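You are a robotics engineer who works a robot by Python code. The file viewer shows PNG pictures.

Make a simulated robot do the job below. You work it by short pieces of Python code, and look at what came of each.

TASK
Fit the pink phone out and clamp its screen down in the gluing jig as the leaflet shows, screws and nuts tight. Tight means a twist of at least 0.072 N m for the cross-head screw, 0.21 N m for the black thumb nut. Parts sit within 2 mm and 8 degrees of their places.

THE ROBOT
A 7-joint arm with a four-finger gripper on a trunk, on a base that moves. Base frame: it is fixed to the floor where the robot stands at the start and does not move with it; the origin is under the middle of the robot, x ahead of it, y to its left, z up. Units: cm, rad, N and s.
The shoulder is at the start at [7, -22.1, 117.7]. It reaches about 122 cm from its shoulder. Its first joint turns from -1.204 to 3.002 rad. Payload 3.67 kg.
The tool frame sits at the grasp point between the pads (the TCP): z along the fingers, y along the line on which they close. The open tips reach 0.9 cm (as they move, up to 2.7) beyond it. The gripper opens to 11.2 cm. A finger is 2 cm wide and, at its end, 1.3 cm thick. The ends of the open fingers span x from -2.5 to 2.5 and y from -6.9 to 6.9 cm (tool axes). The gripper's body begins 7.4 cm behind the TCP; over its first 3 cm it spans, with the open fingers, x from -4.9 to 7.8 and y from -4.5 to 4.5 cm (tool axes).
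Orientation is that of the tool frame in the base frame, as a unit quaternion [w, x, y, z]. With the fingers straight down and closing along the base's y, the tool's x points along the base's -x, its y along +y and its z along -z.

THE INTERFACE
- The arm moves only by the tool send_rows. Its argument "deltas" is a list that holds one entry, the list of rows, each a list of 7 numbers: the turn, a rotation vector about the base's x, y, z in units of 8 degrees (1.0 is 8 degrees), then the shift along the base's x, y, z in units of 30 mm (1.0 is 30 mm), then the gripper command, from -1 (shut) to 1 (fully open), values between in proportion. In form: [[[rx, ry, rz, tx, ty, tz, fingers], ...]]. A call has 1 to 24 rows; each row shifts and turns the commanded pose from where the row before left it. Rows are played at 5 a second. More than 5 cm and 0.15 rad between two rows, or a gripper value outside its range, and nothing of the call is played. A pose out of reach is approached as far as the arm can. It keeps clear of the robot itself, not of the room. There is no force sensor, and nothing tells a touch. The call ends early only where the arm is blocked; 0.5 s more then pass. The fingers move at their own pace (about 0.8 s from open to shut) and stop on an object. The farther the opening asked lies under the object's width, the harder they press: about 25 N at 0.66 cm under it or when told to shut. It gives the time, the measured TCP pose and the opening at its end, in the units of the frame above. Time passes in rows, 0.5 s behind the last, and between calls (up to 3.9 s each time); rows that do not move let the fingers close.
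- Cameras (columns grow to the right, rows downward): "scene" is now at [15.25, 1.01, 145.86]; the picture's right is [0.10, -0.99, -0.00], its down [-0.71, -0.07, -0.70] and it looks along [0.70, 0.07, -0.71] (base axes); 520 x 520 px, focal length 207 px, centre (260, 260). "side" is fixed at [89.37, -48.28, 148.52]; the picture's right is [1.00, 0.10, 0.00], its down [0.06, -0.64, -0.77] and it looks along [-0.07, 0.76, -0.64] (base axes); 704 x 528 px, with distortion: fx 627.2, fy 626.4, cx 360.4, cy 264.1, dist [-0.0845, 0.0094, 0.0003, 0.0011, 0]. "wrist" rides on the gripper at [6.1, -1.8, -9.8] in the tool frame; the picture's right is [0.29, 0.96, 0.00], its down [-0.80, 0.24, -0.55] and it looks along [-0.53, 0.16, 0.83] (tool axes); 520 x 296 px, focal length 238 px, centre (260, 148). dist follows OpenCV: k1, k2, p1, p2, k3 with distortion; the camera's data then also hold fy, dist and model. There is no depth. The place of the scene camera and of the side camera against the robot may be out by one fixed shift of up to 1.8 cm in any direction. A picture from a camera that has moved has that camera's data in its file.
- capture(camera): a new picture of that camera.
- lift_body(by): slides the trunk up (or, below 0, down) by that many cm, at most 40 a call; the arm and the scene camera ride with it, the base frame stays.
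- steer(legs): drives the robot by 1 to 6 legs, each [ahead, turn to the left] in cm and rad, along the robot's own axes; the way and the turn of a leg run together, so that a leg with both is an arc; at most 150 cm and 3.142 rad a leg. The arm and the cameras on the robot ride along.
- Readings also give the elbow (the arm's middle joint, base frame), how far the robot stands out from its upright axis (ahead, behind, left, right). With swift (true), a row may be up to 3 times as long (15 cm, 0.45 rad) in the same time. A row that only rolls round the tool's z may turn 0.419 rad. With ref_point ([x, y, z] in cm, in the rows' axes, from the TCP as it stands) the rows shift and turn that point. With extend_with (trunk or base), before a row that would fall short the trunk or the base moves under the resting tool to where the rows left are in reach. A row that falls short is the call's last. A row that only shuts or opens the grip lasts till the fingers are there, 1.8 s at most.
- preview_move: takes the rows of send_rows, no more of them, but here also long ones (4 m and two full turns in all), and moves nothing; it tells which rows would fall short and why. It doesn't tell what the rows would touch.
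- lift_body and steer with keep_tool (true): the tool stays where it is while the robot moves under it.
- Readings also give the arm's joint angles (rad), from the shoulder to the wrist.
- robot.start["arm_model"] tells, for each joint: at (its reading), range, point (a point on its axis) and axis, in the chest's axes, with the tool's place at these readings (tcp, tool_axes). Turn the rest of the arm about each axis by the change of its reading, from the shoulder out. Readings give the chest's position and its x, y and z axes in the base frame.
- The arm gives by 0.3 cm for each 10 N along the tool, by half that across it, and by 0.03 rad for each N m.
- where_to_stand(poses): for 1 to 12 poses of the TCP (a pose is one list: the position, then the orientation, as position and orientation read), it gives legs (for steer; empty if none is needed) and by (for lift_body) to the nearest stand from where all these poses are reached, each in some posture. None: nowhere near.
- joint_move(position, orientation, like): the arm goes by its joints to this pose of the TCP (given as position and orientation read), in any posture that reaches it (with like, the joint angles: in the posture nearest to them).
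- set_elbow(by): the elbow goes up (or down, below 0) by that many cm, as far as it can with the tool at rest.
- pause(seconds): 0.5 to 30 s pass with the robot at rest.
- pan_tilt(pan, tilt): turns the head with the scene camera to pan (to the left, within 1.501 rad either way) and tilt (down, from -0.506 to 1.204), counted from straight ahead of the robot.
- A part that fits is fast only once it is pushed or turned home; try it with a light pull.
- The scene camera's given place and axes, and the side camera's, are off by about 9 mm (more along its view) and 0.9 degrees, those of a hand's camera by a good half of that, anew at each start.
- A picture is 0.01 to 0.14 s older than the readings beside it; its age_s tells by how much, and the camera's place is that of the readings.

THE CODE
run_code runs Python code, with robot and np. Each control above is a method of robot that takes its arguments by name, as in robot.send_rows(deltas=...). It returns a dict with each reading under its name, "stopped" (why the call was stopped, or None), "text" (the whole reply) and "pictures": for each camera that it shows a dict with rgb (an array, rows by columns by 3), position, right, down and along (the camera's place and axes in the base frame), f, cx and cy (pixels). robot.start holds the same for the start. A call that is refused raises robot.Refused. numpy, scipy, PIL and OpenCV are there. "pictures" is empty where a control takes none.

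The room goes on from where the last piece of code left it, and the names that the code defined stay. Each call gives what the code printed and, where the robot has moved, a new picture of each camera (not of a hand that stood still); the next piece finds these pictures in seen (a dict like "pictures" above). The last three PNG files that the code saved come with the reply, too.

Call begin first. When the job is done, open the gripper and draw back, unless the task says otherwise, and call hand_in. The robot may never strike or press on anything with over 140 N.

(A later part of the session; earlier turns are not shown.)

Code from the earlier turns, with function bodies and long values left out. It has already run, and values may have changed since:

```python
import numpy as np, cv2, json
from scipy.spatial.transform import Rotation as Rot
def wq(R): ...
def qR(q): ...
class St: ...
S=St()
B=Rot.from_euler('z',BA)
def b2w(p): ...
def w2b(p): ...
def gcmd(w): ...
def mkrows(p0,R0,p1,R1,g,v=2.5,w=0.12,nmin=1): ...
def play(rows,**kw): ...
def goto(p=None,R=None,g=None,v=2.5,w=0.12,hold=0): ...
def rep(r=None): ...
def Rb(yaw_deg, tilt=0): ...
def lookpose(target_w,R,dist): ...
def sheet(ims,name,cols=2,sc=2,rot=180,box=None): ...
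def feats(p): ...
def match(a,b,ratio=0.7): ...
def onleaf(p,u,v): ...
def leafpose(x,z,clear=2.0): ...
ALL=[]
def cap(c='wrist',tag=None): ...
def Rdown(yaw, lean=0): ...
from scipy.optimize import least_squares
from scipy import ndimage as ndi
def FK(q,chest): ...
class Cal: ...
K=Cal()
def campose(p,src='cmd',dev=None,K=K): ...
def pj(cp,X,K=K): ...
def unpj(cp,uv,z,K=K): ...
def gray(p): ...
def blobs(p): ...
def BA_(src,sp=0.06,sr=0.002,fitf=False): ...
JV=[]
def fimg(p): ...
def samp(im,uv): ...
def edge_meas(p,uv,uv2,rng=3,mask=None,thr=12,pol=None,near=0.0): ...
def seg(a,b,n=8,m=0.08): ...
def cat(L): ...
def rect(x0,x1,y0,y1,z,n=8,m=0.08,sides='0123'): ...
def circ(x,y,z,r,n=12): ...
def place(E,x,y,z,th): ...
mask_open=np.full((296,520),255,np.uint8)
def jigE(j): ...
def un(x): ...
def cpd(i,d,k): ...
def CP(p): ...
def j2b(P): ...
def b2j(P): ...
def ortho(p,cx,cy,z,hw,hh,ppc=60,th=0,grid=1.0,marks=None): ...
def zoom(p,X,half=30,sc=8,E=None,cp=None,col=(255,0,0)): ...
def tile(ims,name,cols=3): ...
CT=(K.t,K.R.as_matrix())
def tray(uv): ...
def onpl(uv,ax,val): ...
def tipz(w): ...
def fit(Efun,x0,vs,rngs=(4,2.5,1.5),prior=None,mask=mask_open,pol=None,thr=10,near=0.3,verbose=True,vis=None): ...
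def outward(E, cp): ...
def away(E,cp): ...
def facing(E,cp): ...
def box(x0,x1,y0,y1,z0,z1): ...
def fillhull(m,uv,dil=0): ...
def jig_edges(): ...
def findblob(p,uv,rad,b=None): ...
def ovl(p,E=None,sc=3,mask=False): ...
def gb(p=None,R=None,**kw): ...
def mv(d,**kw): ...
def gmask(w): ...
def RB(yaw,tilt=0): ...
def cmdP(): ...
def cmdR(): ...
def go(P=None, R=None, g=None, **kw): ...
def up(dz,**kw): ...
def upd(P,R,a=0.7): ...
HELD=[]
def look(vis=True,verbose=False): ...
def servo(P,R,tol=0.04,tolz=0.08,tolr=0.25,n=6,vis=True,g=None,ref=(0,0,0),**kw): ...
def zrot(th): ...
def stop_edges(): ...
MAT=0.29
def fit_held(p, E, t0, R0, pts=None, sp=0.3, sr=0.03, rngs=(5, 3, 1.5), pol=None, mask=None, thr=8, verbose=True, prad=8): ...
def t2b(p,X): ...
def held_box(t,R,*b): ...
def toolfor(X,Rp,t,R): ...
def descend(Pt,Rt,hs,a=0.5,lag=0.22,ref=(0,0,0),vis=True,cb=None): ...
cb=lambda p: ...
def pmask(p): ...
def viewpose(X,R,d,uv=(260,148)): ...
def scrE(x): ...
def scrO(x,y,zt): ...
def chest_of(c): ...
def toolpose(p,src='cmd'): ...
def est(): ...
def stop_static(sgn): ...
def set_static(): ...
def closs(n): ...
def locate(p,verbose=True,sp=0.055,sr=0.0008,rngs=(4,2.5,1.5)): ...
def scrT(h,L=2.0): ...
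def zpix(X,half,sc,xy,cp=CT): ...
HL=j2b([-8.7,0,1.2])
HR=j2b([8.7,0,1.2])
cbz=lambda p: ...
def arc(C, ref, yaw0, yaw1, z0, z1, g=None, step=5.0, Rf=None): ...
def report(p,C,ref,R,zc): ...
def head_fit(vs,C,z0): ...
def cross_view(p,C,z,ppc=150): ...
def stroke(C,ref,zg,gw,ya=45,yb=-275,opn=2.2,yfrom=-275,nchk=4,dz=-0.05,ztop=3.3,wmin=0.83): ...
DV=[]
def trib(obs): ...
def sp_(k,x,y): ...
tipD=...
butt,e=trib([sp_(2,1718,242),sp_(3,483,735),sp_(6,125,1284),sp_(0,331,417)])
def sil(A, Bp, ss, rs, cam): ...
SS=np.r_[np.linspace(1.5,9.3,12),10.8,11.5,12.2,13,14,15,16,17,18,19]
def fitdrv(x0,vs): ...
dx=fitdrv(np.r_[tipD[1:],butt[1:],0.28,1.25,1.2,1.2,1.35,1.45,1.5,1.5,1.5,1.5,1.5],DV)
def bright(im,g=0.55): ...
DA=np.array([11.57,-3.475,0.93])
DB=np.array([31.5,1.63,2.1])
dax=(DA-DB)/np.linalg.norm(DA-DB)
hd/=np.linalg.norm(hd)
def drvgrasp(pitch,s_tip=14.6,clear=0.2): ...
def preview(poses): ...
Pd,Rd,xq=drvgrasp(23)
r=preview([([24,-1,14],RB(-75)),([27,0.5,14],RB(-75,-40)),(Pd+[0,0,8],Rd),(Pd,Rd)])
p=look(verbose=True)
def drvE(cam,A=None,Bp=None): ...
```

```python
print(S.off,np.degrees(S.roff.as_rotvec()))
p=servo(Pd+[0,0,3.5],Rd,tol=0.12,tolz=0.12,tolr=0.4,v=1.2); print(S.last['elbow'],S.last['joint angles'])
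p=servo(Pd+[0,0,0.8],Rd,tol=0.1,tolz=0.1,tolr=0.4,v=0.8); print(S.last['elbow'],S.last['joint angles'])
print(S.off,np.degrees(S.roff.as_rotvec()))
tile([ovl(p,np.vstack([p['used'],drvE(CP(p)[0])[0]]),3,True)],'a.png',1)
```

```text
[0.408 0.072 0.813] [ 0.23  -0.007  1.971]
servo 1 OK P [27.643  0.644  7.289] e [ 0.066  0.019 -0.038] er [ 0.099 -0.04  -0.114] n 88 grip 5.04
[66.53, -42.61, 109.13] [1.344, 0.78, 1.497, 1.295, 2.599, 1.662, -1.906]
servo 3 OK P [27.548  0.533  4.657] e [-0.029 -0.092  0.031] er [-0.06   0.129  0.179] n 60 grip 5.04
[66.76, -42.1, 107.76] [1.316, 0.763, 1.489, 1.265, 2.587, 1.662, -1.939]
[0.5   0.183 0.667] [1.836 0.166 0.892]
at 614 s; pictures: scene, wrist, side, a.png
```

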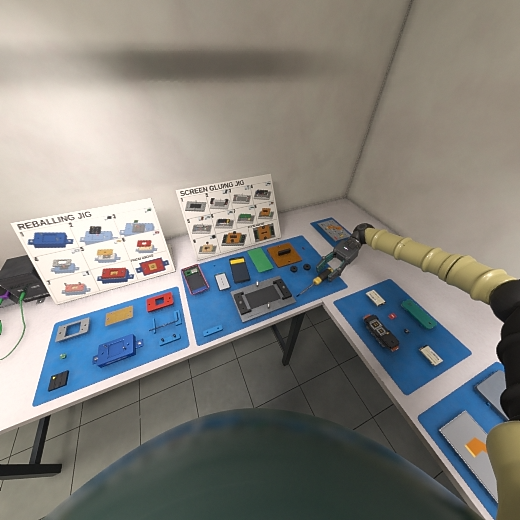

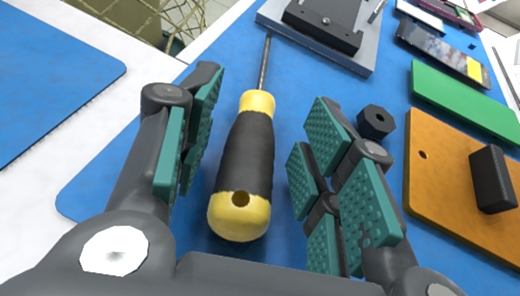

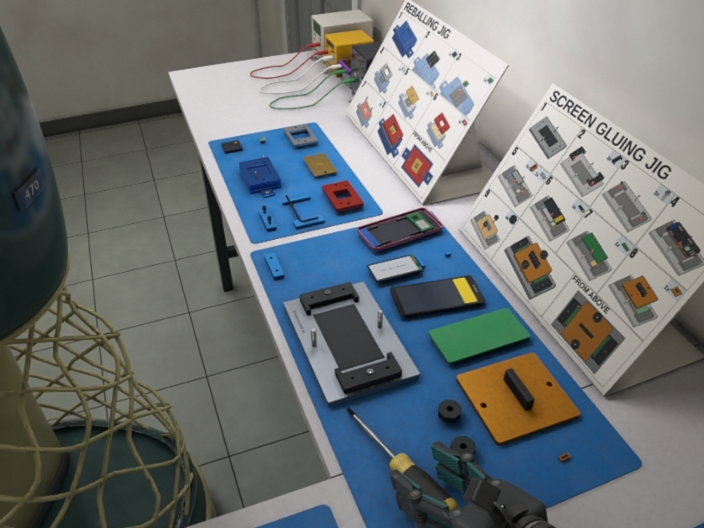

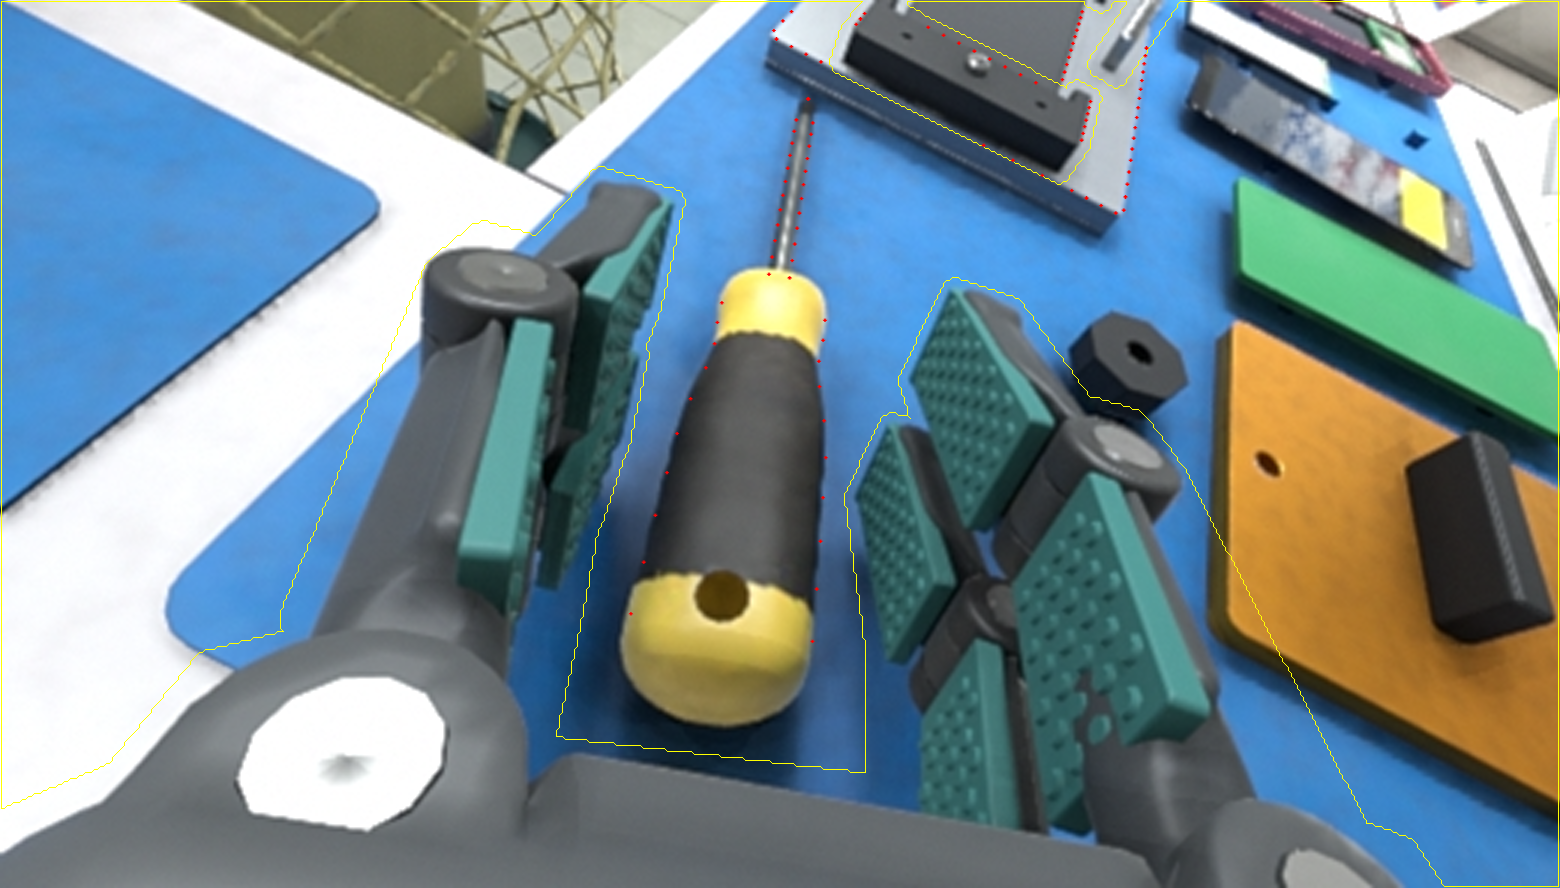

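```python
last=None
for p in ALL[56:]:
    if 'P' not in p: continue
    d=p['P']-w2b(p['cp']); r=np.degrees(((B.inv()*p['cR']).inv()*p['R']).as_rotvec())
    if p['id']<215 or p['id']%2==0: print(p['id'],'%5.2f %5.2f %5.2f | %5.2f | g%.1f z%.2f q7 %.1f'%(*d,r[2],p['grip'],p['P'][2],p['q'][6]))
```

```text
0.03  0.30 | -0.15 | g0.9 z7.96 q7 -2.0
121  0.15  0.04  0.28 | -0.05 | g0.9 z7.94 q7 -2.0
122  0.21  0.09  0.23 | -0.13 | g0.9 z6.94 q7 -2.0
123  0.10  0.04  0.28 | -0.09 | g0.9 z7.04 q7 -2.0
124  0.13 -0.01  0.17 | -0.06 | g0.9 z6.91 q7 -2.0
125  0.16 -0.02  0.19 |  0.03 | g0.9 z7.00 q7 -2.0
126  0.18 -0.06  0.14 | -0.01 | g0.9 z6.96 q7 -2.0
127  0.27 -0.01  0.24 |  0.03 | g0.9 z7.10 q7 -2.0
128  0.27  0.07  0.14 |  0.06 | g0.9 z6.94 q7 -2.0
129  0.23 -0.06  0.20 |  0.04 | g0.9 z7.05 q7 -2.0
130  0.26 -0.04  0.21 |  0.15 | g0.9 z6.91 q7 -2.0
131  0.29 -0.08  0.24 |  0.14 | g0.9 z6.79 q7 -2.0
132  0.25  0.01  0.27 |  0.07 | g0.9 z6.68 q7 -2.0
133  0.28 -0.02  0.18 |  0.12 | g0.9 z6.38 q7 -2.0
134  0.32 -0.00  0.27 |  0.12 | g0.9 z6.17 q7 -2.0
135  0.35 -0.03  0.28 |  0.14 | g0.9 z5.89 q7 -2.0
136  0.29 -0.02  0.34 |  0.13 | g0.9 z5.80 q7 -2.0
137  0.26 -0.00  0.30 |  0.13 | g0.9 z5.60 q7 -2.0
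138  0.26 -0.04  0.39 |  0.08 | g0.9 z5.59 q7 -2.0
139  0.25 -0.04  0.48 |  0.08 | g0.9 z5.58 q7 -2.0
140  0.24 -0.03  0.55 | -0.02 | g0.9 z5.56 q7 -2.0
141  0.23 -0.00  0.28 | -0.34 | g0.9 z5.46 q7 -1.5
142  0.25 -0.01  0.33 | -0.18 | g0.9 z5.52 q7 -1.0
143  0.25 -0.03  0.32 | -0.12 | g0.9 z5.50 q7 -0.4
144  0.26 -0.00  0.38 | -0.29 | g0.9 z5.55 q7 0.1
145  0.28  0.00  0.37 | -0.11 | g0.9 z5.54 q7 0.7
146  0.30 -0.02  0.27 |  0.14 | g0.9 z5.43 q7 1.2
147  0.30  0.01  0.35 | -0.39 | g0.9 z5.51 q7 1.7
148  0.28 -0.08  0.30 | -0.07 | g0.9 z5.45 q7 2.3
149  0.28 -0.05  0.36 | -0.07 | g0.9 z5.50 q7 2.8
150  0.29 -0.05  0.22 | -0.11 | g0.9 z5.51 q7 2.8
151  0.29 -0.08  0.04 | -0.15 | g0.9 z5.47 q7 2.8
152  0.28 -0.08 -0.08 | -0.15 | g0.9 z5.48 q7 2.8
153  0.29 -0.06  0.23 | -0.15 | g0.9 z5.51 q7 2.8
154  0.26 -0.02  0.25 | -0.36 | g2.2 z5.89 q7 1.4
155  0.28  0.00  0.27 | -0.36 | g2.2 z5.90 q7 -0.0
156  0.26 -0.10  0.22 | -0.05 | g2.2 z5.86 q7 -1.4
157  0.23 -0.18  0.37 | -0.20 | g2.2 z6.01 q7 -2.8
158  0.27 -0.18  0.38 | -0.12 | g2.2 z5.77 q7 -2.8
159  0.31 -0.13  0.42 | -0.23 | g2.2 z5.61 q7 -2.8
160  0.34 -0.10  0.42 |  0.09 | g2.2 z5.57 q7 -2.8
161  0.30 -0.09  0.38 | -0.08 | g0.9 z5.52 q7 -1.4
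162  0.31 -0.12  0.40 | -0.23 | g0.9 z5.52 q7 0.0
163  0.29 -0.16  0.33 |  0.10 | g0.9 z5.42 q7 1.5
164  0.27 -0.16  0.34 |  0.01 | g0.9 z5.42 q7 2.9
165  0.41 -0.07  0.31 |  0.06 | g2.2 z5.68 q7 1.5
166  0.29 -0.00  0.51 | -0.34 | g2.2 z5.88 q7 0.0
167  0.20 -0.02  0.31 | -0.45 | g2.2 z5.68 q7 -1.4
168  0.35 -0.13  0.48 | -0.43 | g2.2 z5.85 q7 -2.8
169  0.27 -0.06  0.45 | -0.30 | g2.2 z5.57 q7 -2.8
170  0.26 -0.01  0.47 | -0.39 | g2.2 z5.56 q7 -2.8
171  0.27  0.04  0.48 | -0.44 | g2.2 z5.55 q7 -2.8
172  0.26  0.01  0.49 |  0.01 | g2.2 z5.54 q7 -2.7
173  0.29  0.02  0.38 | -0.16 | g2.2 z5.42 q7 -2.8
174  0.29 -0.07  0.29 | -0.22 | g2.2 z5.39 q7 -2.8
175  0.22  0.01  0.22 | -0.42 | g0.9 z5.30 q7 -1.4
176  0.25  0.07  0.34 | -0.34 | g0.9 z5.41 q7 0.0
177  0.33  0.05  0.29 | -0.41 | g0.9 z5.34 q7 1.5
178  0.30 -0.04  0.36 | -0.65 | g0.9 z5.39 q7 2.8
179  0.23 -0.07  0.38 | -0.55 | g2.2 z5.67 q7 1.5
180  0.29  0.02  0.35 | -0.67 | g2.2 z5.65 q7 0.0
181  0.35  0.03  0.38 | -0.61 | g2.2 z5.67 q7 -1.4
182  0.36  0.12  0.48 | -0.57 | g2.2 z5.77 q7 -2.8
183  0.39  0.05  0.46 | -0.40 | g2.2 z5.50 q7 -2.8
184  0.39  0.11  0.46 | -0.53 | g2.2 z5.48 q7 -2.8
185  0.38  0.08  0.45 | -0.67 | g2.2 z5.45 q7 -2.8
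186  0.35  0.01  0.39 | -0.22 | g0.9 z5.39 q7 -2.1
187  0.29  0.06  0.29 | -0.65 | g0.9 z5.29 q7 -1.4
188  0.31  0.08  0.37 | -0.60 | g0.9 z5.37 q7 -0.7
189  0.34  0.14  0.38 | -0.74 | g0.9 z5.38 q7 0.0
190  0.38  0.15  0.36 | -0.60 | g0.9 z5.36 q7 0.7
191  0.40  0.12  0.28 | -0.60 | g0.9 z5.28 q7 1.5
192  0.39  0.05  0.29 | -0.50 | g0.9 z5.29 q7 2.2
193  0.39  0.06  0.33 | -0.41 | g0.9 z5.33 q7 2.9
194  0.27 -0.01  0.40 | -0.50 | g2.2 z5.59 q7 1.5
195  0.33  0.06  0.52 | -0.55 | g2.2 z5.71 q7 0.0
196  0.35  0.19  0.35 | -0.83 | g2.2 z5.54 q7 -1.4
197  0.32  0.07  0.46 | -0.52 | g2.2 z5.65 q7 -2.8
198  0.24  0.01  0.41 | -0.49 | g2.2 z5.36 q7 -2.8
199  0.29  0.01  0.46 | -0.56 | g2.2 z5.44 q7 -2.8
200  0.32  0.05  0.44 | -0.59 | g2.2 z5.40 q7 -2.8
201  0.35  0.06  0.45 | -0.60 | g2.2 z5.41 q7 -2.8
202  0.29  0.06  0.42 | -0.57 | g0.9 z5.37 q7 -2.1
203  0.31  0.10  0.31 | -0.57 | g0.9 z5.26 q7 -1.4
204  0.34  0.06  0.38 | -0.71 | g0.9 z5.32 q7 -0.7
205  0.34  0.05  0.38 | -1.01 | g0.9 z5.32 q7 0.0
206  0.33  0.06  0.40 | -0.68 | g0.9 z5.34 q7 0.7
207  0.32  0.01  0.31 | -1.01 | g0.9 z5.24 q7 1.5
208  0.34  0.01  0.34 | -1.19 | g0.9 z5.27 q7 2.2
209  0.42 -0.03  0.36 | -1.16 | g0.9 z5.29 q7 2.8
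210  0.27 -0.06  0.36 | -1.06 | g2.2 z5.82 q7 2.2
211  0.31  0.02  0.34 | -1.09 | g2.2 z5.80 q7 1.5
212  0.40  0.18  0.47 | -1.14 | g2.2 z5.93 q7 0.0
213  0.37  0.13  0.25 | -1.12 | g2.2 z5.71 q7 -0.4
214  0.49  0.00  0.27 | -0.93 | g2.2 z5.51 q7 -0.1
216  0.38  0.08  0.53 | -1.07 | g2.2 z5.78 q7 -0.1
218  0.44  0.14  0.51 | -1.07 | g2.2 z4.49 q7 -0.1
220  0.37  0.14  0.47 | -1.27 | g2.2 z4.46 q7 -0.1
222  0.37  0.11  0.53 | -1.02 | g2.2 z4.56 q7 -0.1
224  0.42  0.10  0.43 | -1.05 | g0.9 z4.41 q7 -0.1
226  0.21  0.07  0.36 | -0.69 | g0.9 z7.80 q7 -2.3
228  0.25  0.00  0.39 | -0.68 | g0.9 z7.85 q7 -2.3
230  0.21  0.07  0.42 | -0.67 | g0.9 z7.92 q7 -2.3
232  0.37  0.05  0.37 | -0.75 | g0.9 z6.92 q7 -2.3
234  0.28  0.05  0.41 | -0.75 | g0.9 z6.93 q7 -2.3
236  0.29  0.09  0.41 | -0.74 | g0.9 z6.93 q7 -2.3
238  0.28  0.00  0.42 | -0.70 | g0.9 z6.80 q7 -2.3
240  0.35  0.08  0.45 | -0.71 | g0.9 z6.53 q7 -2.3
242  0.28  0.08  0.40 | -0.74 | g0.9 z5.98 q7 -2.3
244  0.29  0.06  0.44 | -0.69 | g0.9 z5.56 q7 -2.3
246  0.25  0.07  0.52 | -0.75 | g0.9 z5.37 q7 -2.3
248  0.25  0.02  0.71 | -1.14 | g0.9 z5.48 q7 -1.6
250  0.29  0.11  0.66 | -0.96 | g0.9 z5.41 q7 -0.2
252  0.34  0.05  0.64 | -1.25 | g0.9 z5.37 q7 1.2
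254  0.26  0.04  0.65 | -0.73 | g0.9 z5.37 q7 2.6
256  0.28  0.03  0.17 | -0.88 | g0.9 z5.38 q7 2.6
258  0.44  0.04  0.41 | -1.02 | g2.2 z5.80 q7 1.3
260  0.36 -0.05  0.48 | -0.95 | g2.2 z5.87 q7 -1.5
262  0.31 -0.02  0.43 | -1.09 | g2.2 z5.57 q7 -2.8
264  0.30  0.04  0.55 | -0.98 | g2.2 z5.65 q7 -2.8
266  0.31  0.04  0.52 | -0.87 | g0.9 z5.55 q7 -1.4
268  0.34  0.04  0.48 | -1.29 | g0.9 z5.47 q7 1.4
270  0.51  0.04  0.63 | -1.50 | g2.2 z5.87 q7 1.4
272  0.34  0.08  0.50 | -1.12 | g2.2 z5.74 q7 -1.4
274  0.33  0.03  0.54 | -1.29 | g2.2 z5.53 q7 -2.8
276  0.38  0.01  0.74 | -1.32 | g0.5 z5.69 q7 -0.0
278  0.51  0.08  0.75 | -1.04 | g0.5 z5.67 q7 2.8
280  0.55  0.06  0.61 | -1.53 | g2.2 z5.80 q7 -0.0
282  0.32  0.00  0.66 | -1.67 | g2.2 z5.85 q7 -2.8
284  0.30 -0.01  0.60 | -1.34 | g2.2 z5.51 q7 -2.8
286  0.48  0.04  0.85 | -1.30 | g0.5 z5.72 q7 -0.0
288  0.39  0.04  0.80 | -1.26 | g0.5 z5.64 q7 2.8
290  0.38  0.06  0.70 | -1.78 | g2.2 z5.86 q7 -0.0
292  0.30  0.09  0.55 | -1.95 | g2.2 z5.70 q7 -2.8
294  0.39 -0.03  0.73 | -1.54 | g2.2 z5.51 q7 -2.8
296  0.39 -0.04  0.65 | -1.51 | g0.9 z5.29 q7 -2.1
298  0.39  0.01  0.70 | -2.07 | g0.9 z5.32 q7 -0.7
300  0.42 -0.02  0.67 | -1.80 | g0.9 z5.28 q7 0.7
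302  0.42 -0.01  0.73 | -1.44 | g0.9 z5.32 q7 2.1
304  0.37  0.10  0.79 | -1.92 | g2.2 z5.75 q7 1.4
306  0.42  0.12  0.84 | -1.89 | g2.2 z5.80 q7 -1.4
308  0.48  0.08  0.72 | -1.87 | g2.2 z5.33 q7 -2.8
310  0.37  0.09  0.74 | -1.86 | g2.3 z5.34 q7 -2.8
312  0.42  0.05  0.80 | -1.95 | g2.3 z5.38 q7 -2.8
314  0.47  0.08  0.81 | -2.10 | g2.3 z5.31 q7 -2.8
316  0.41  0.09  0.76 | -1.71 | g0.9 z5.26 q7 -1.4
318  0.44  0.06  0.74 | -2.14 | g0.9 z5.24 q7 -0.0
320  0.40  0.04  0.74 | -2.11 | g0.9 z5.23 q7 1.4
322  0.43  0.06  0.78 | -1.96 | g0.9 z5.27 q7 2.8
324  0.53 -0.04  0.80 | -1.89 | g2.3 z5.78 q7 2.4
326  0.53 -0.04  0.81 | -2.26 | g2.3 z5.80 q7 -0.0
328  0.58  0.10  0.73 | -2.06 | g11.2 z6.42 q7 0.9
330  0.63  0.12  0.53 | -2.07 | g11.2 z16.41 q7 0.7
332  0.56  0.11  0.50 | -2.18 | g11.2 z14.41 q7 2.2
334  0.57  0.09  0.54 | -2.43 | g11.2 z6.23 q7 -2.2
336  0.52  0.14  0.73 | -2.20 | g5.0 z7.25 q7 -1.9
338  0.52  0.28  0.58 | -2.13 | g5.0 z4.47 q7 -1.9
340  0.55  0.19  0.67 | -1.93 | g5.0 z4.64 q7 -1.9
at 614 s; pictures: none, as the robot has not moved
```

```python
def fold():
    S.p=b2w(cmdP()); S.R=B*cmdR(); S.off=np.zeros(3); S.roff=Rot.identity()
_upd=upd
def upd(P,R,a=0.7): _upd(P,R,a); fold()
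fold()
p0=servo(Pd+[0,0,-0.03],Rd,tol=0.08,tolz=0.07,tolr=0.4,v=0.4)
go(g=3.5,hold=1); go(g=0,hold=3); p1=look(verbose=True); print(p1['grip'])
up(0.6,v=0.3); up(2.4,v=0.6); p2=look(verbose=True); print(p2['grip'])
dT=p0['R'].inv().apply(DA-p0['P']); dBt=p0['R'].inv().apply(DB-p0['P']); print(dT,dBt)
ims=[]
for q in (p1,p2):
    E=drvE(K.t,dT,dBt)[0]; ims.append(zoom(q,(255,110),110,4,E,CT))
tile(ims,'a.png',2)
```

```text
servo 2 OK P [27.587  0.633  3.831] e [0.011 0.008 0.034] er [-0.057  0.171  0.195] n 54 grip 5.04
loc [27.647  0.631  3.842] n 46 med 0.10 -cmd [0.071 0.006 0.045] [-0.23  -0.266 -0.355] -read [-0.061  0.002  0.132] [-0.057 -0.124  0.109]
3.32
loc [27.512  0.619  6.72 ] n 87 med 0.09 -cmd [-0.065 -0.006 -0.077] [-0.213 -0.339 -0.284] -read [-0.178  0.003  0.13 ] [0.012 0.047 0.052]
3.32
[ 3.74   0.052 16.366] [-3.161 -0.018 -3.051]
at 620 s; pictures: scene, wrist, side, a.png
```

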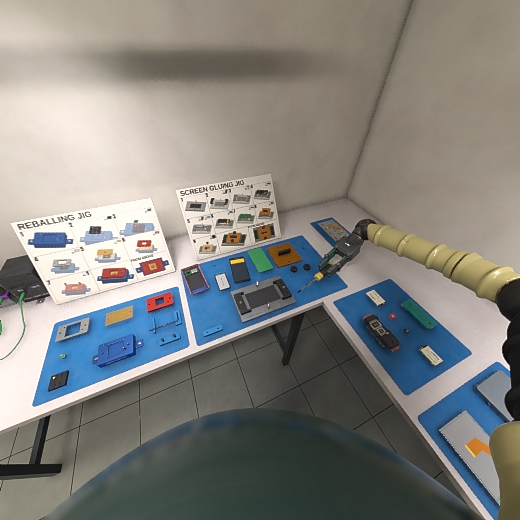

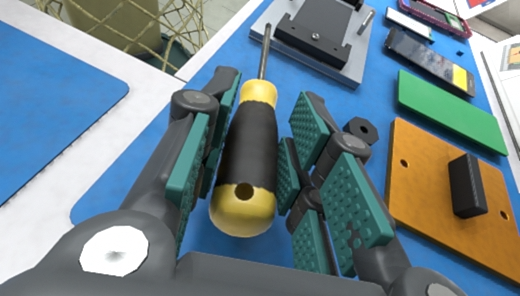

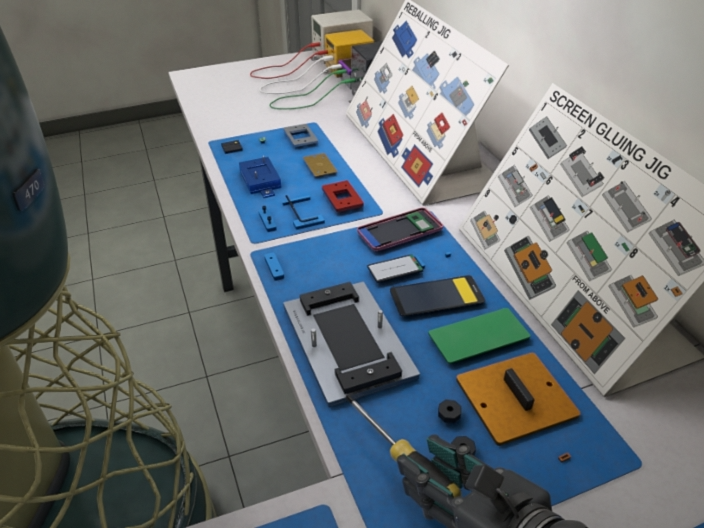

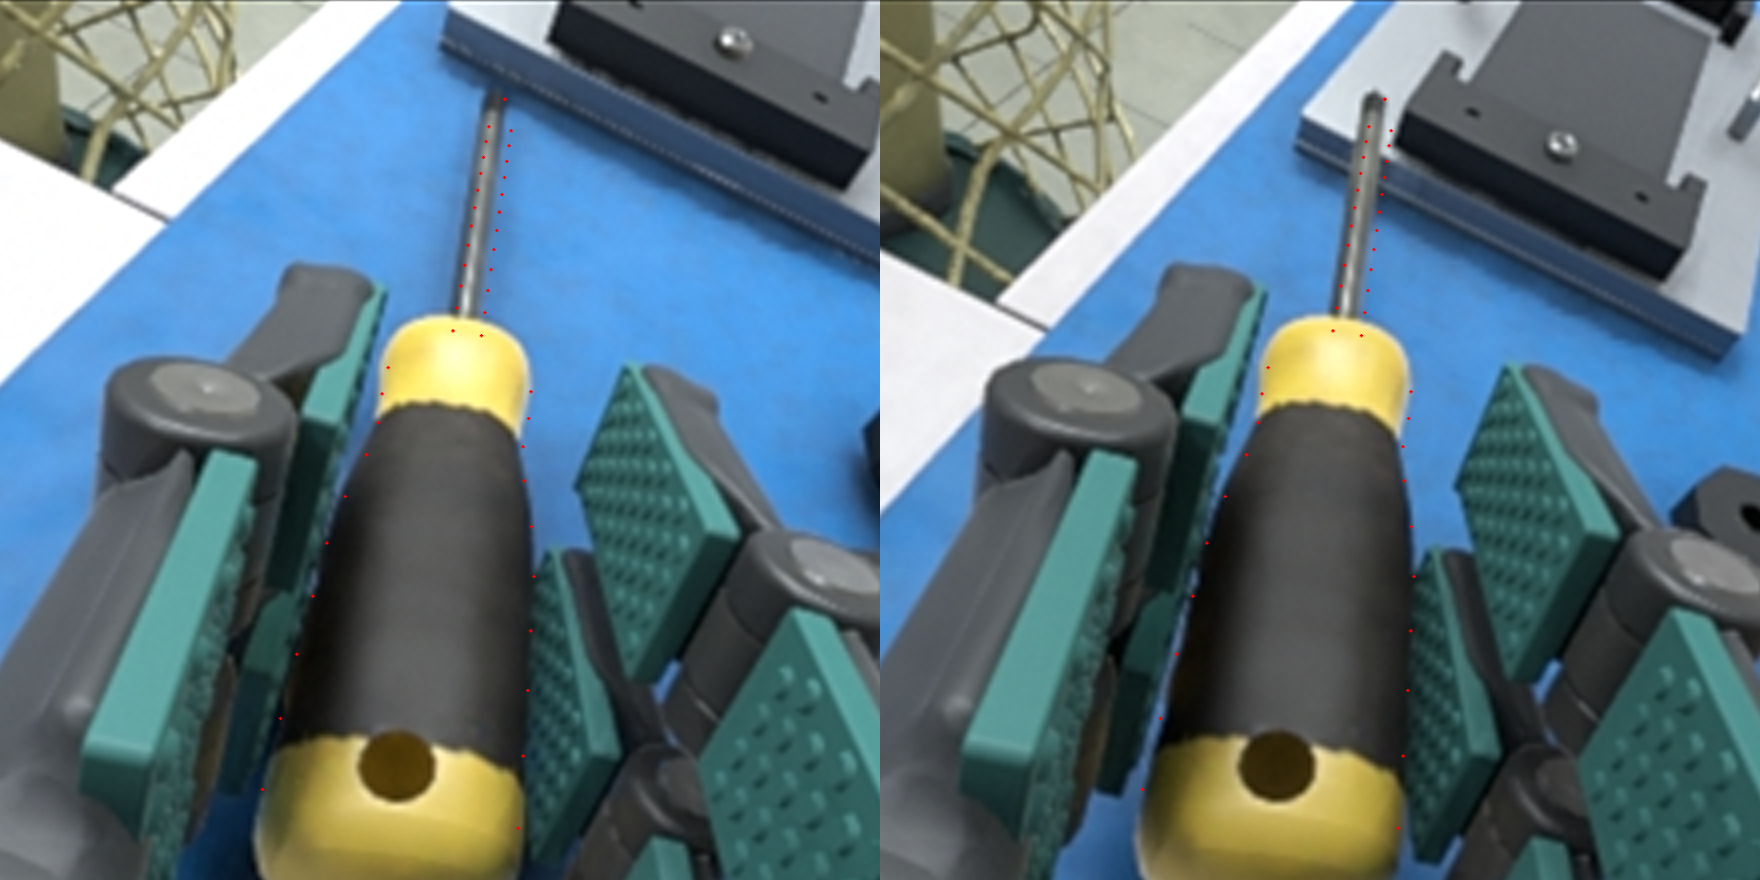

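```python
dT=onpl(zpix((255,110),110,4,(494,92)),2,16.35); dBt=np.array([-3.14,-0.03,-3.06]); at=(dT-dBt)/np.linalg.norm(dT-dBt); print(dT,at)
def Ral(): 
    ax=np.cross(at,[0,0,1.]); return Rot.from_rotvec(ax/np.linalg.norm(ax)*np.arccos(at[2]))
def Rdrv(yaw): return RB(yaw)*Ral()
def drv_occ():
    n1=np.cross(at,[0,1,0]); n1/=np.linalg.norm(n1); n2=np.cross(at,n1)
    def cyl(s0,s1,r): return np.array([dT-at*s+r*(np.cos(a)*n1+np.sin(a)*n2) for s in (s0,s1) for a in np.arange(8)*np.pi/4])
    return [cyl(0,10,0.35),cyl(10,20.6,1.75)]
HELD[:]=drv_occ()
SL=np.r_[HL[:2],3.0]; SR=np.r_[HR[:2],3.0]
Rt=Rdrv(-90); Pt=SL-Rt.apply(dT); print(Pt)
r=preview([(Pd+[0,0,12],Rd),([22,0,22],RB(-76,-30)),([12,0,27],Rdrv(-80)),(Pt+[0,0,7],Rt),(Pt,Rt),(SL-Rdrv(-180).apply(dT),Rdrv(-180)),(SL-Rdrv(-260).apply(dT),Rdrv(-260))])
go(Pd+[0,0,12],Rd,v=2); go([22,0,22],RB(-76,-30),v=2,w=0.09); go([12,0,27],Rdrv(-80),v=2,w=0.09); go(Pt+[0,0,7],Rt,v=2)
p=servo(Pt+[0,0,2],Rt,ref=dT,tol=0.1,tolz=0.1,tolr=0.4,v=1.2); print(S.last['text'])
def drvview(p,C,half=24,sc=12):
    E=np.vstack([[dT],p['R'].inv().apply(circ(*C,0.4)[0]-p['P'])]); return zoom(p,dT,half,sc,E,CT)
tile([ovl(p,p['used'],2,True),drvview(p,SL)],'a.png',1)
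```

```text
[ 3.805 -0.238 16.35 ] [ 0.337 -0.01   0.942]
[-11.025   1.289  19.678]
every row is in reach
servo 5 no P [-11.001   1.201  21.776] e [ 0.084 -0.076  0.106] er [ 0.037 -0.204  0.071] n 79 grip 3.32
clock: 634.8
position: [77.96, 26.37, 101.78]
orientation: [0.15, 0.512, 0.842, -0.085]
grip_width: 3.32
joint angles: [1.953, 0.143, 1.314, 1.986, 1.731, 1.574, -0.312]
elbow: [77.45, -12.96, 136.87]
joints allow a turn about the tool's z of: [3.665, -2.618]
trunk travel left (down, up): [-63.0, 21.0]
robot x, y, heading: [22.52, 14.76, -0.027]
stands out: [63.8, 28.0, 30.0, 34.5]
chest position: [22.77, 14.75, 118.18]
chest axes: [[0.9996, -0.0284, -0.0002], [0.0284, 0.9996, 0.0003], [0.0002, -0.0003, 1.0]]
head pan, tilt: [0.101, 0.791]
at 635 s; pictures: scene, wrist, side, a.png
```

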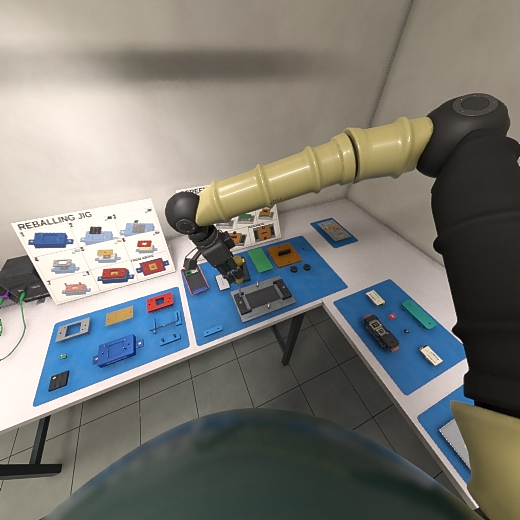

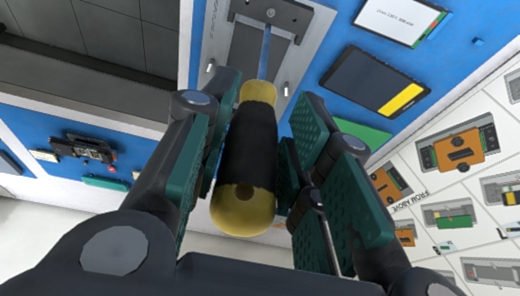

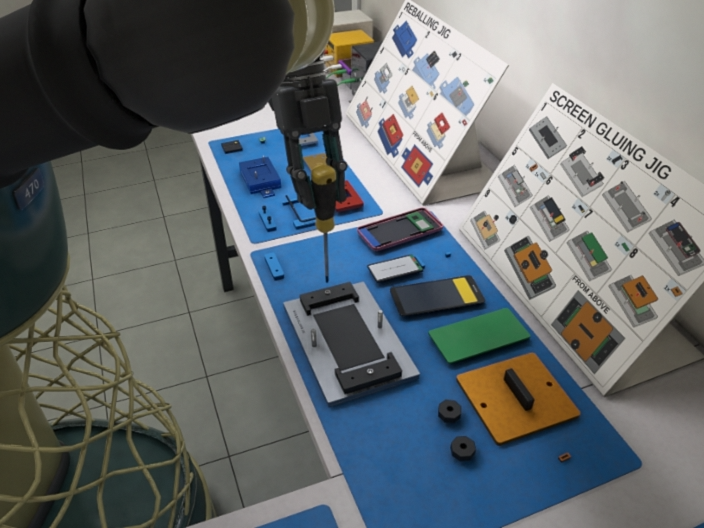

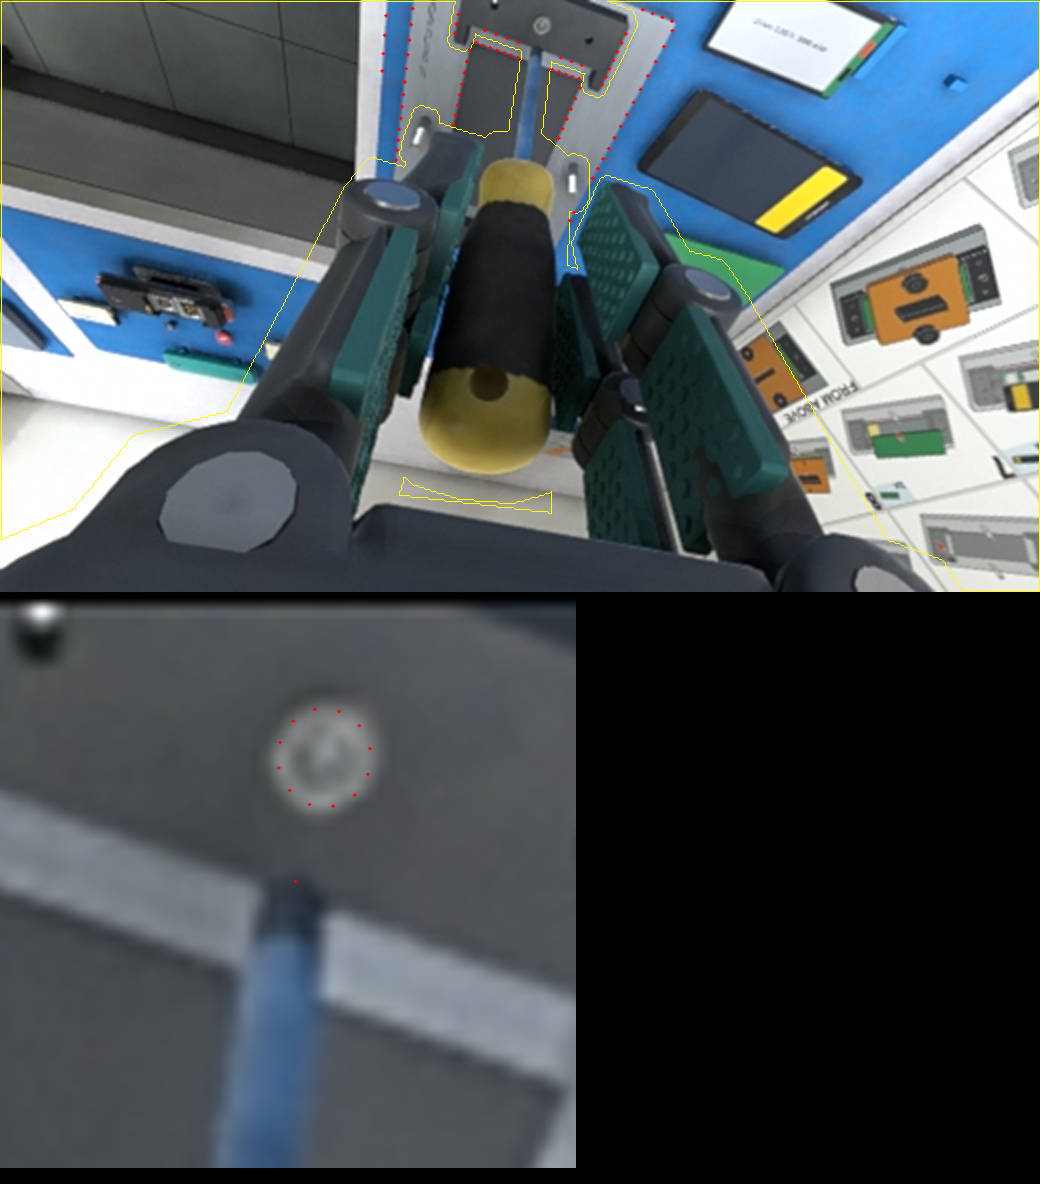

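```python
Rt=Rdrv(-100); Pt=SL-Rt.apply(dT)
p=servo(Pt+[0,0,0.35],Rt,ref=dT,tol=0.06,tolz=0.1,tolr=0.4,v=0.6,n=7)
Z=[]; cbd=lambda p:Z.append(bright(zoom(p,dT,16,10,None,CT),0.8))
cbd(p)
p=descend(Pt,Rt,[0.15,0,-0.12,-0.24,-0.36,-0.48,-0.6],ref=dT,cb=cbd,lag=0.25,a=0.4)
print('tip z',t2b(p,dT))
tile(Z,'a.png',4)
```

```text
servo 1 OK P [-10.947   1.588  20.059] e [-0.008 -0.028  0.026] er [ 0.046  0.148 -0.185] n 78 grip 3.32
h 0.15 e [ 0.035 -0.004  0.074] er [ 0.055  0.166 -0.187] n 77 g 3.32
h 0.00 e [ 0.019 -0.075  0.09 ] er [ 0.1    0.15  -0.181] n 79 g 3.32
h -0.12 e [-0.044 -0.026  0.15 ] er [ 0.057  0.156 -0.187] n 80 g 3.32
h -0.24 e [-0.03  -0.023  0.23 ] er [-0.019  0.111 -0.212] n 80 g 3.32
h -0.36 e [-0.03  -0.025  0.35 ] er [ 0.028  0.132 -0.204] n 80 g 3.32
lag
tip z [-9.129  1.198  2.99 ]
at 639 s; pictures: scene, wrist, side, a.png
```

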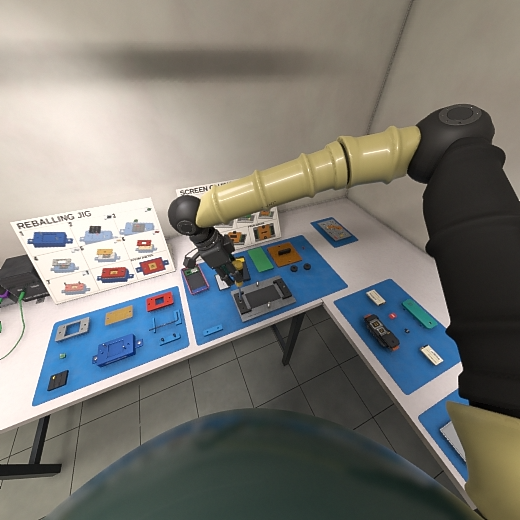

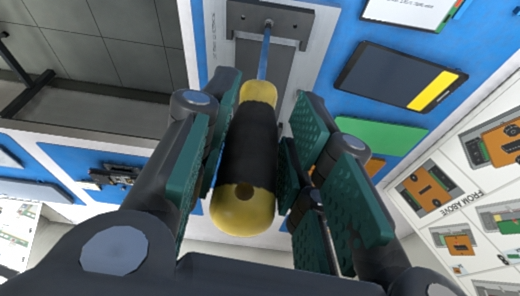

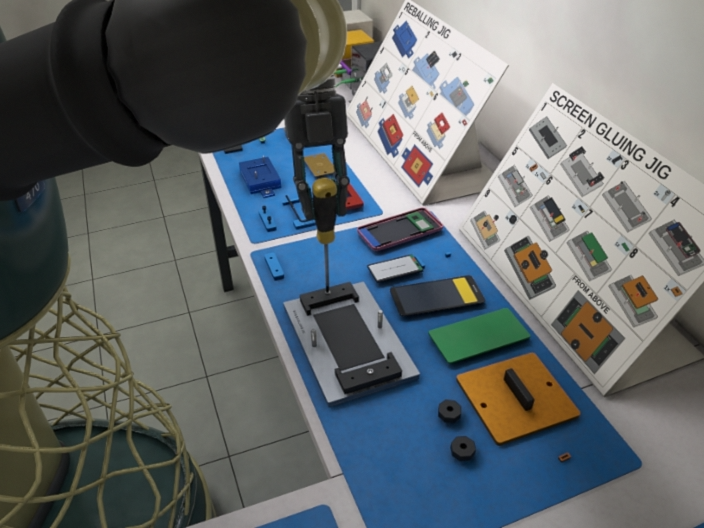

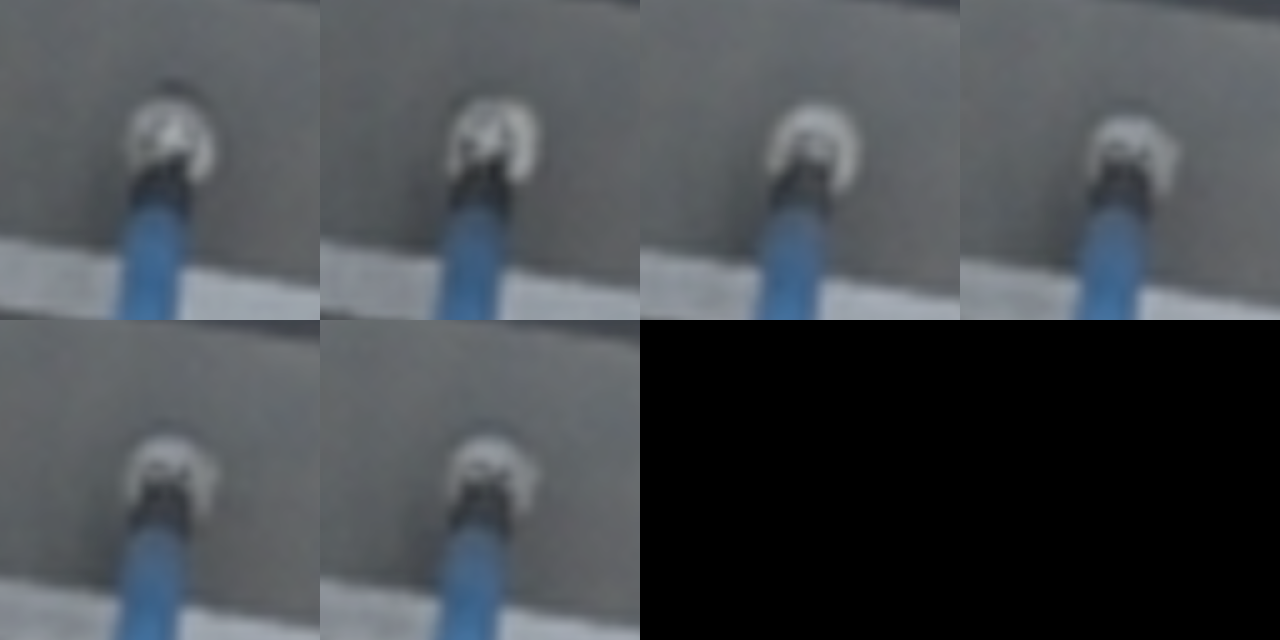

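```python
def holepos(p,c=(245,191),r=20):
    im=p['rgb'][c[1]-r:c[1]+r,c[0]-r:c[0]+r].astype(np.float32); g=cv2.resize(im[...,0]+im[...,1]-2*im[...,2]*0.5,None,fx=4,fy=4,interpolation=cv2.INTER_CUBIC)
    gx=cv2.Sobel(g,cv2.CV_32F,1,0,ksize=5); gy=cv2.Sobel(g,cv2.CV_32F,0,1,ksize=5); a=np.radians(np.arange(-10,191,10.))
    def sc(c_): return -(ndi.map_coordinates(gx,[c_[1]+34*np.sin(a),c_[0]+38*np.cos(a)],order=1)*np.cos(a)+ndi.map_coordinates(gy,[c_[1]+34*np.sin(a),c_[0]+38*np.cos(a)],order=1)*np.sin(a)).sum()
    best=min(((sc((x,y)),x,y) for x in range(40,121,1) for y in range(60,101,1)))
    return np.array([c[0]-r+(best[1]+.5)/4-.5,c[1]-r+(best[2]+.5)/4-.5])
def drv_turn(C,y0,y1,ztip,step=8):
    out=[]; n=int(round(abs(y1-y0)/step)); ys=np.linspace(y0,y1,n+1); zt=ztip-Rdrv(0).apply(dT)[2]
    for a,b in zip(ys[:-1],ys[1:]):
        arc(C,dT,a,b,zt,zt,step=2.7,Rf=Rdrv); p=look(); R=Rdrv(b); t=t2b(p,dT)
        print('yaw %.0f'%b,'tip',t-[C[0],C[1],0],'er',np.degrees((p['R']*R.inv()).as_rotvec()),'hole',holepos(p),'g',p['grip'],'n',len(p['used'])); cbd(p); out.append(p)
    return out
print(holepos(p)); Z=[]
o_=drv_turn(SL,-100,-132,2.68)
tile(Z+[bright(zoom(q,(245,191),32,5,None,CT),0.7) for q in o_],'a.png',4)
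```

```text
[243.875 191.625]
yaw -108 tip [-0.031 -0.026  2.927] er [-0.133 -0.131  0.181] hole [244.125 191.625] g 3.32 n 78
yaw -116 tip [-0.03  -0.034  2.905] er [0.003 0.042 0.116] hole [243.875 191.625] g 3.32 n 77
yaw -124 tip [-0.041 -0.007  2.906] er [-0.154  0.009  0.23 ] hole [243.875 191.625] g 3.32 n 79
yaw -132 tip [-0.031  0.003  2.878] er [-0.146 -0.134 -0.166] hole [243.875 191.625] g 3.32 n 91
at 642 s; pictures: scene, wrist, side, a.png
```

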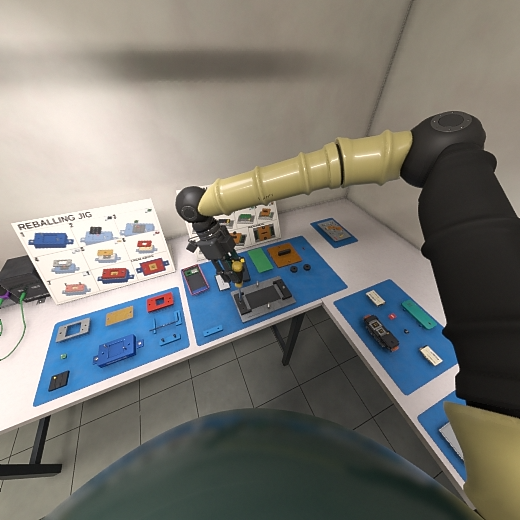

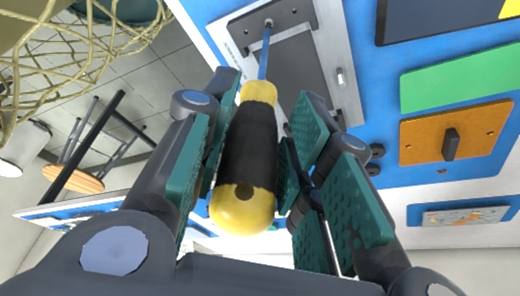

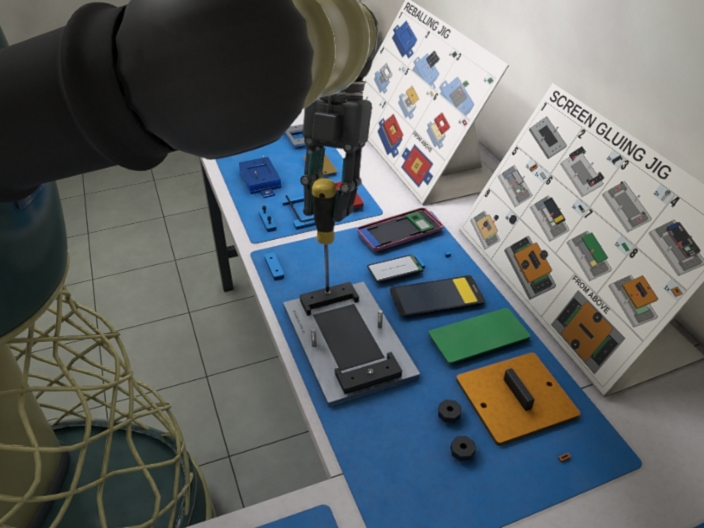

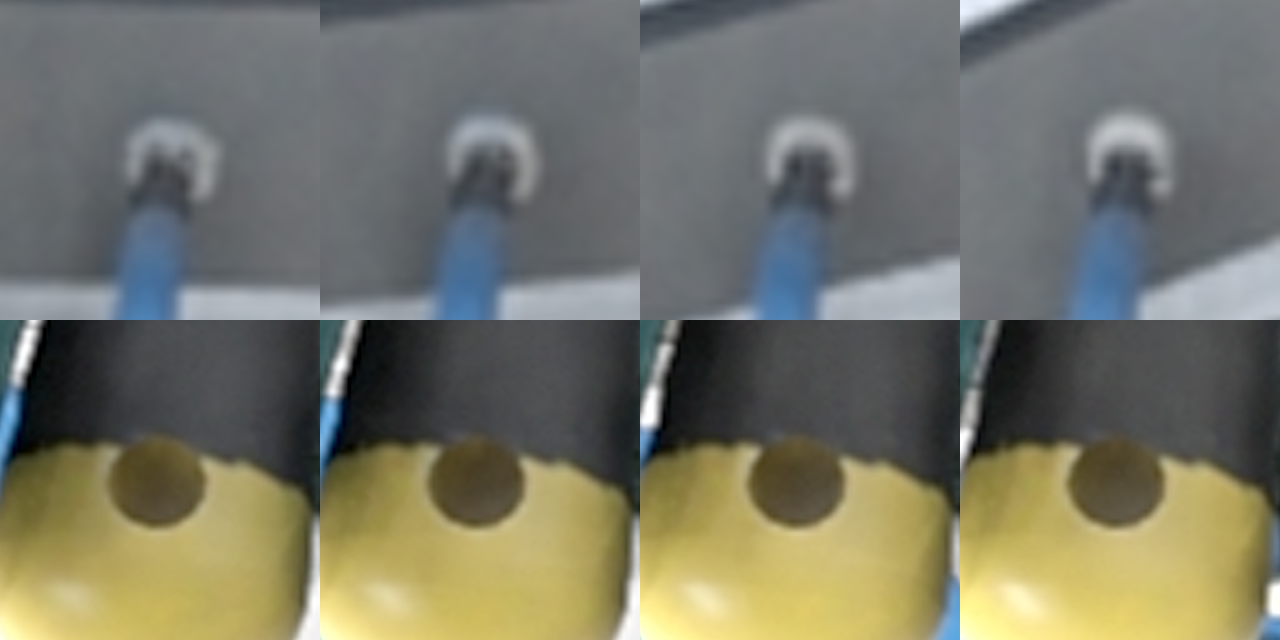

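```python
Z=[]
o_=drv_turn(SL,-132,-180,2.6)
tile(Z+[bright(zoom(q,(245,191),32,5,None,CT),0.7) for q in o_],'a.png',6)
```

```text
yaw -140 tip [-0.019  0.003  2.844] er [-0.164 -0.302  0.497] hole [243.875 191.625] g 3.32 n 97
yaw -148 tip [-0.02  -0.023  2.842] er [-0.337 -0.06   0.317] hole [243.875 191.625] g 3.32 n 108
yaw -156 tip [-0.03  -0.025  2.854] er [-0.056  0.021  0.056] hole [243.875 191.625] g 3.32 n 123
yaw -164 tip [-0.033 -0.015  2.855] er [-0.298 -0.027 -0.003] hole [243.875 191.875] g 3.32 n 140
yaw -172 tip [-0.037 -0.037  2.839] er [-0.047 -0.046 -0.009] hole [243.625 191.875] g 3.32 n 144
yaw -180 tip [-0.042 -0.021  2.843] er [-0.353  0.029  0.133] hole [243.875 191.625] g 3.32 n 139
at 648 s; pictures: scene, wrist, side, a.png
```

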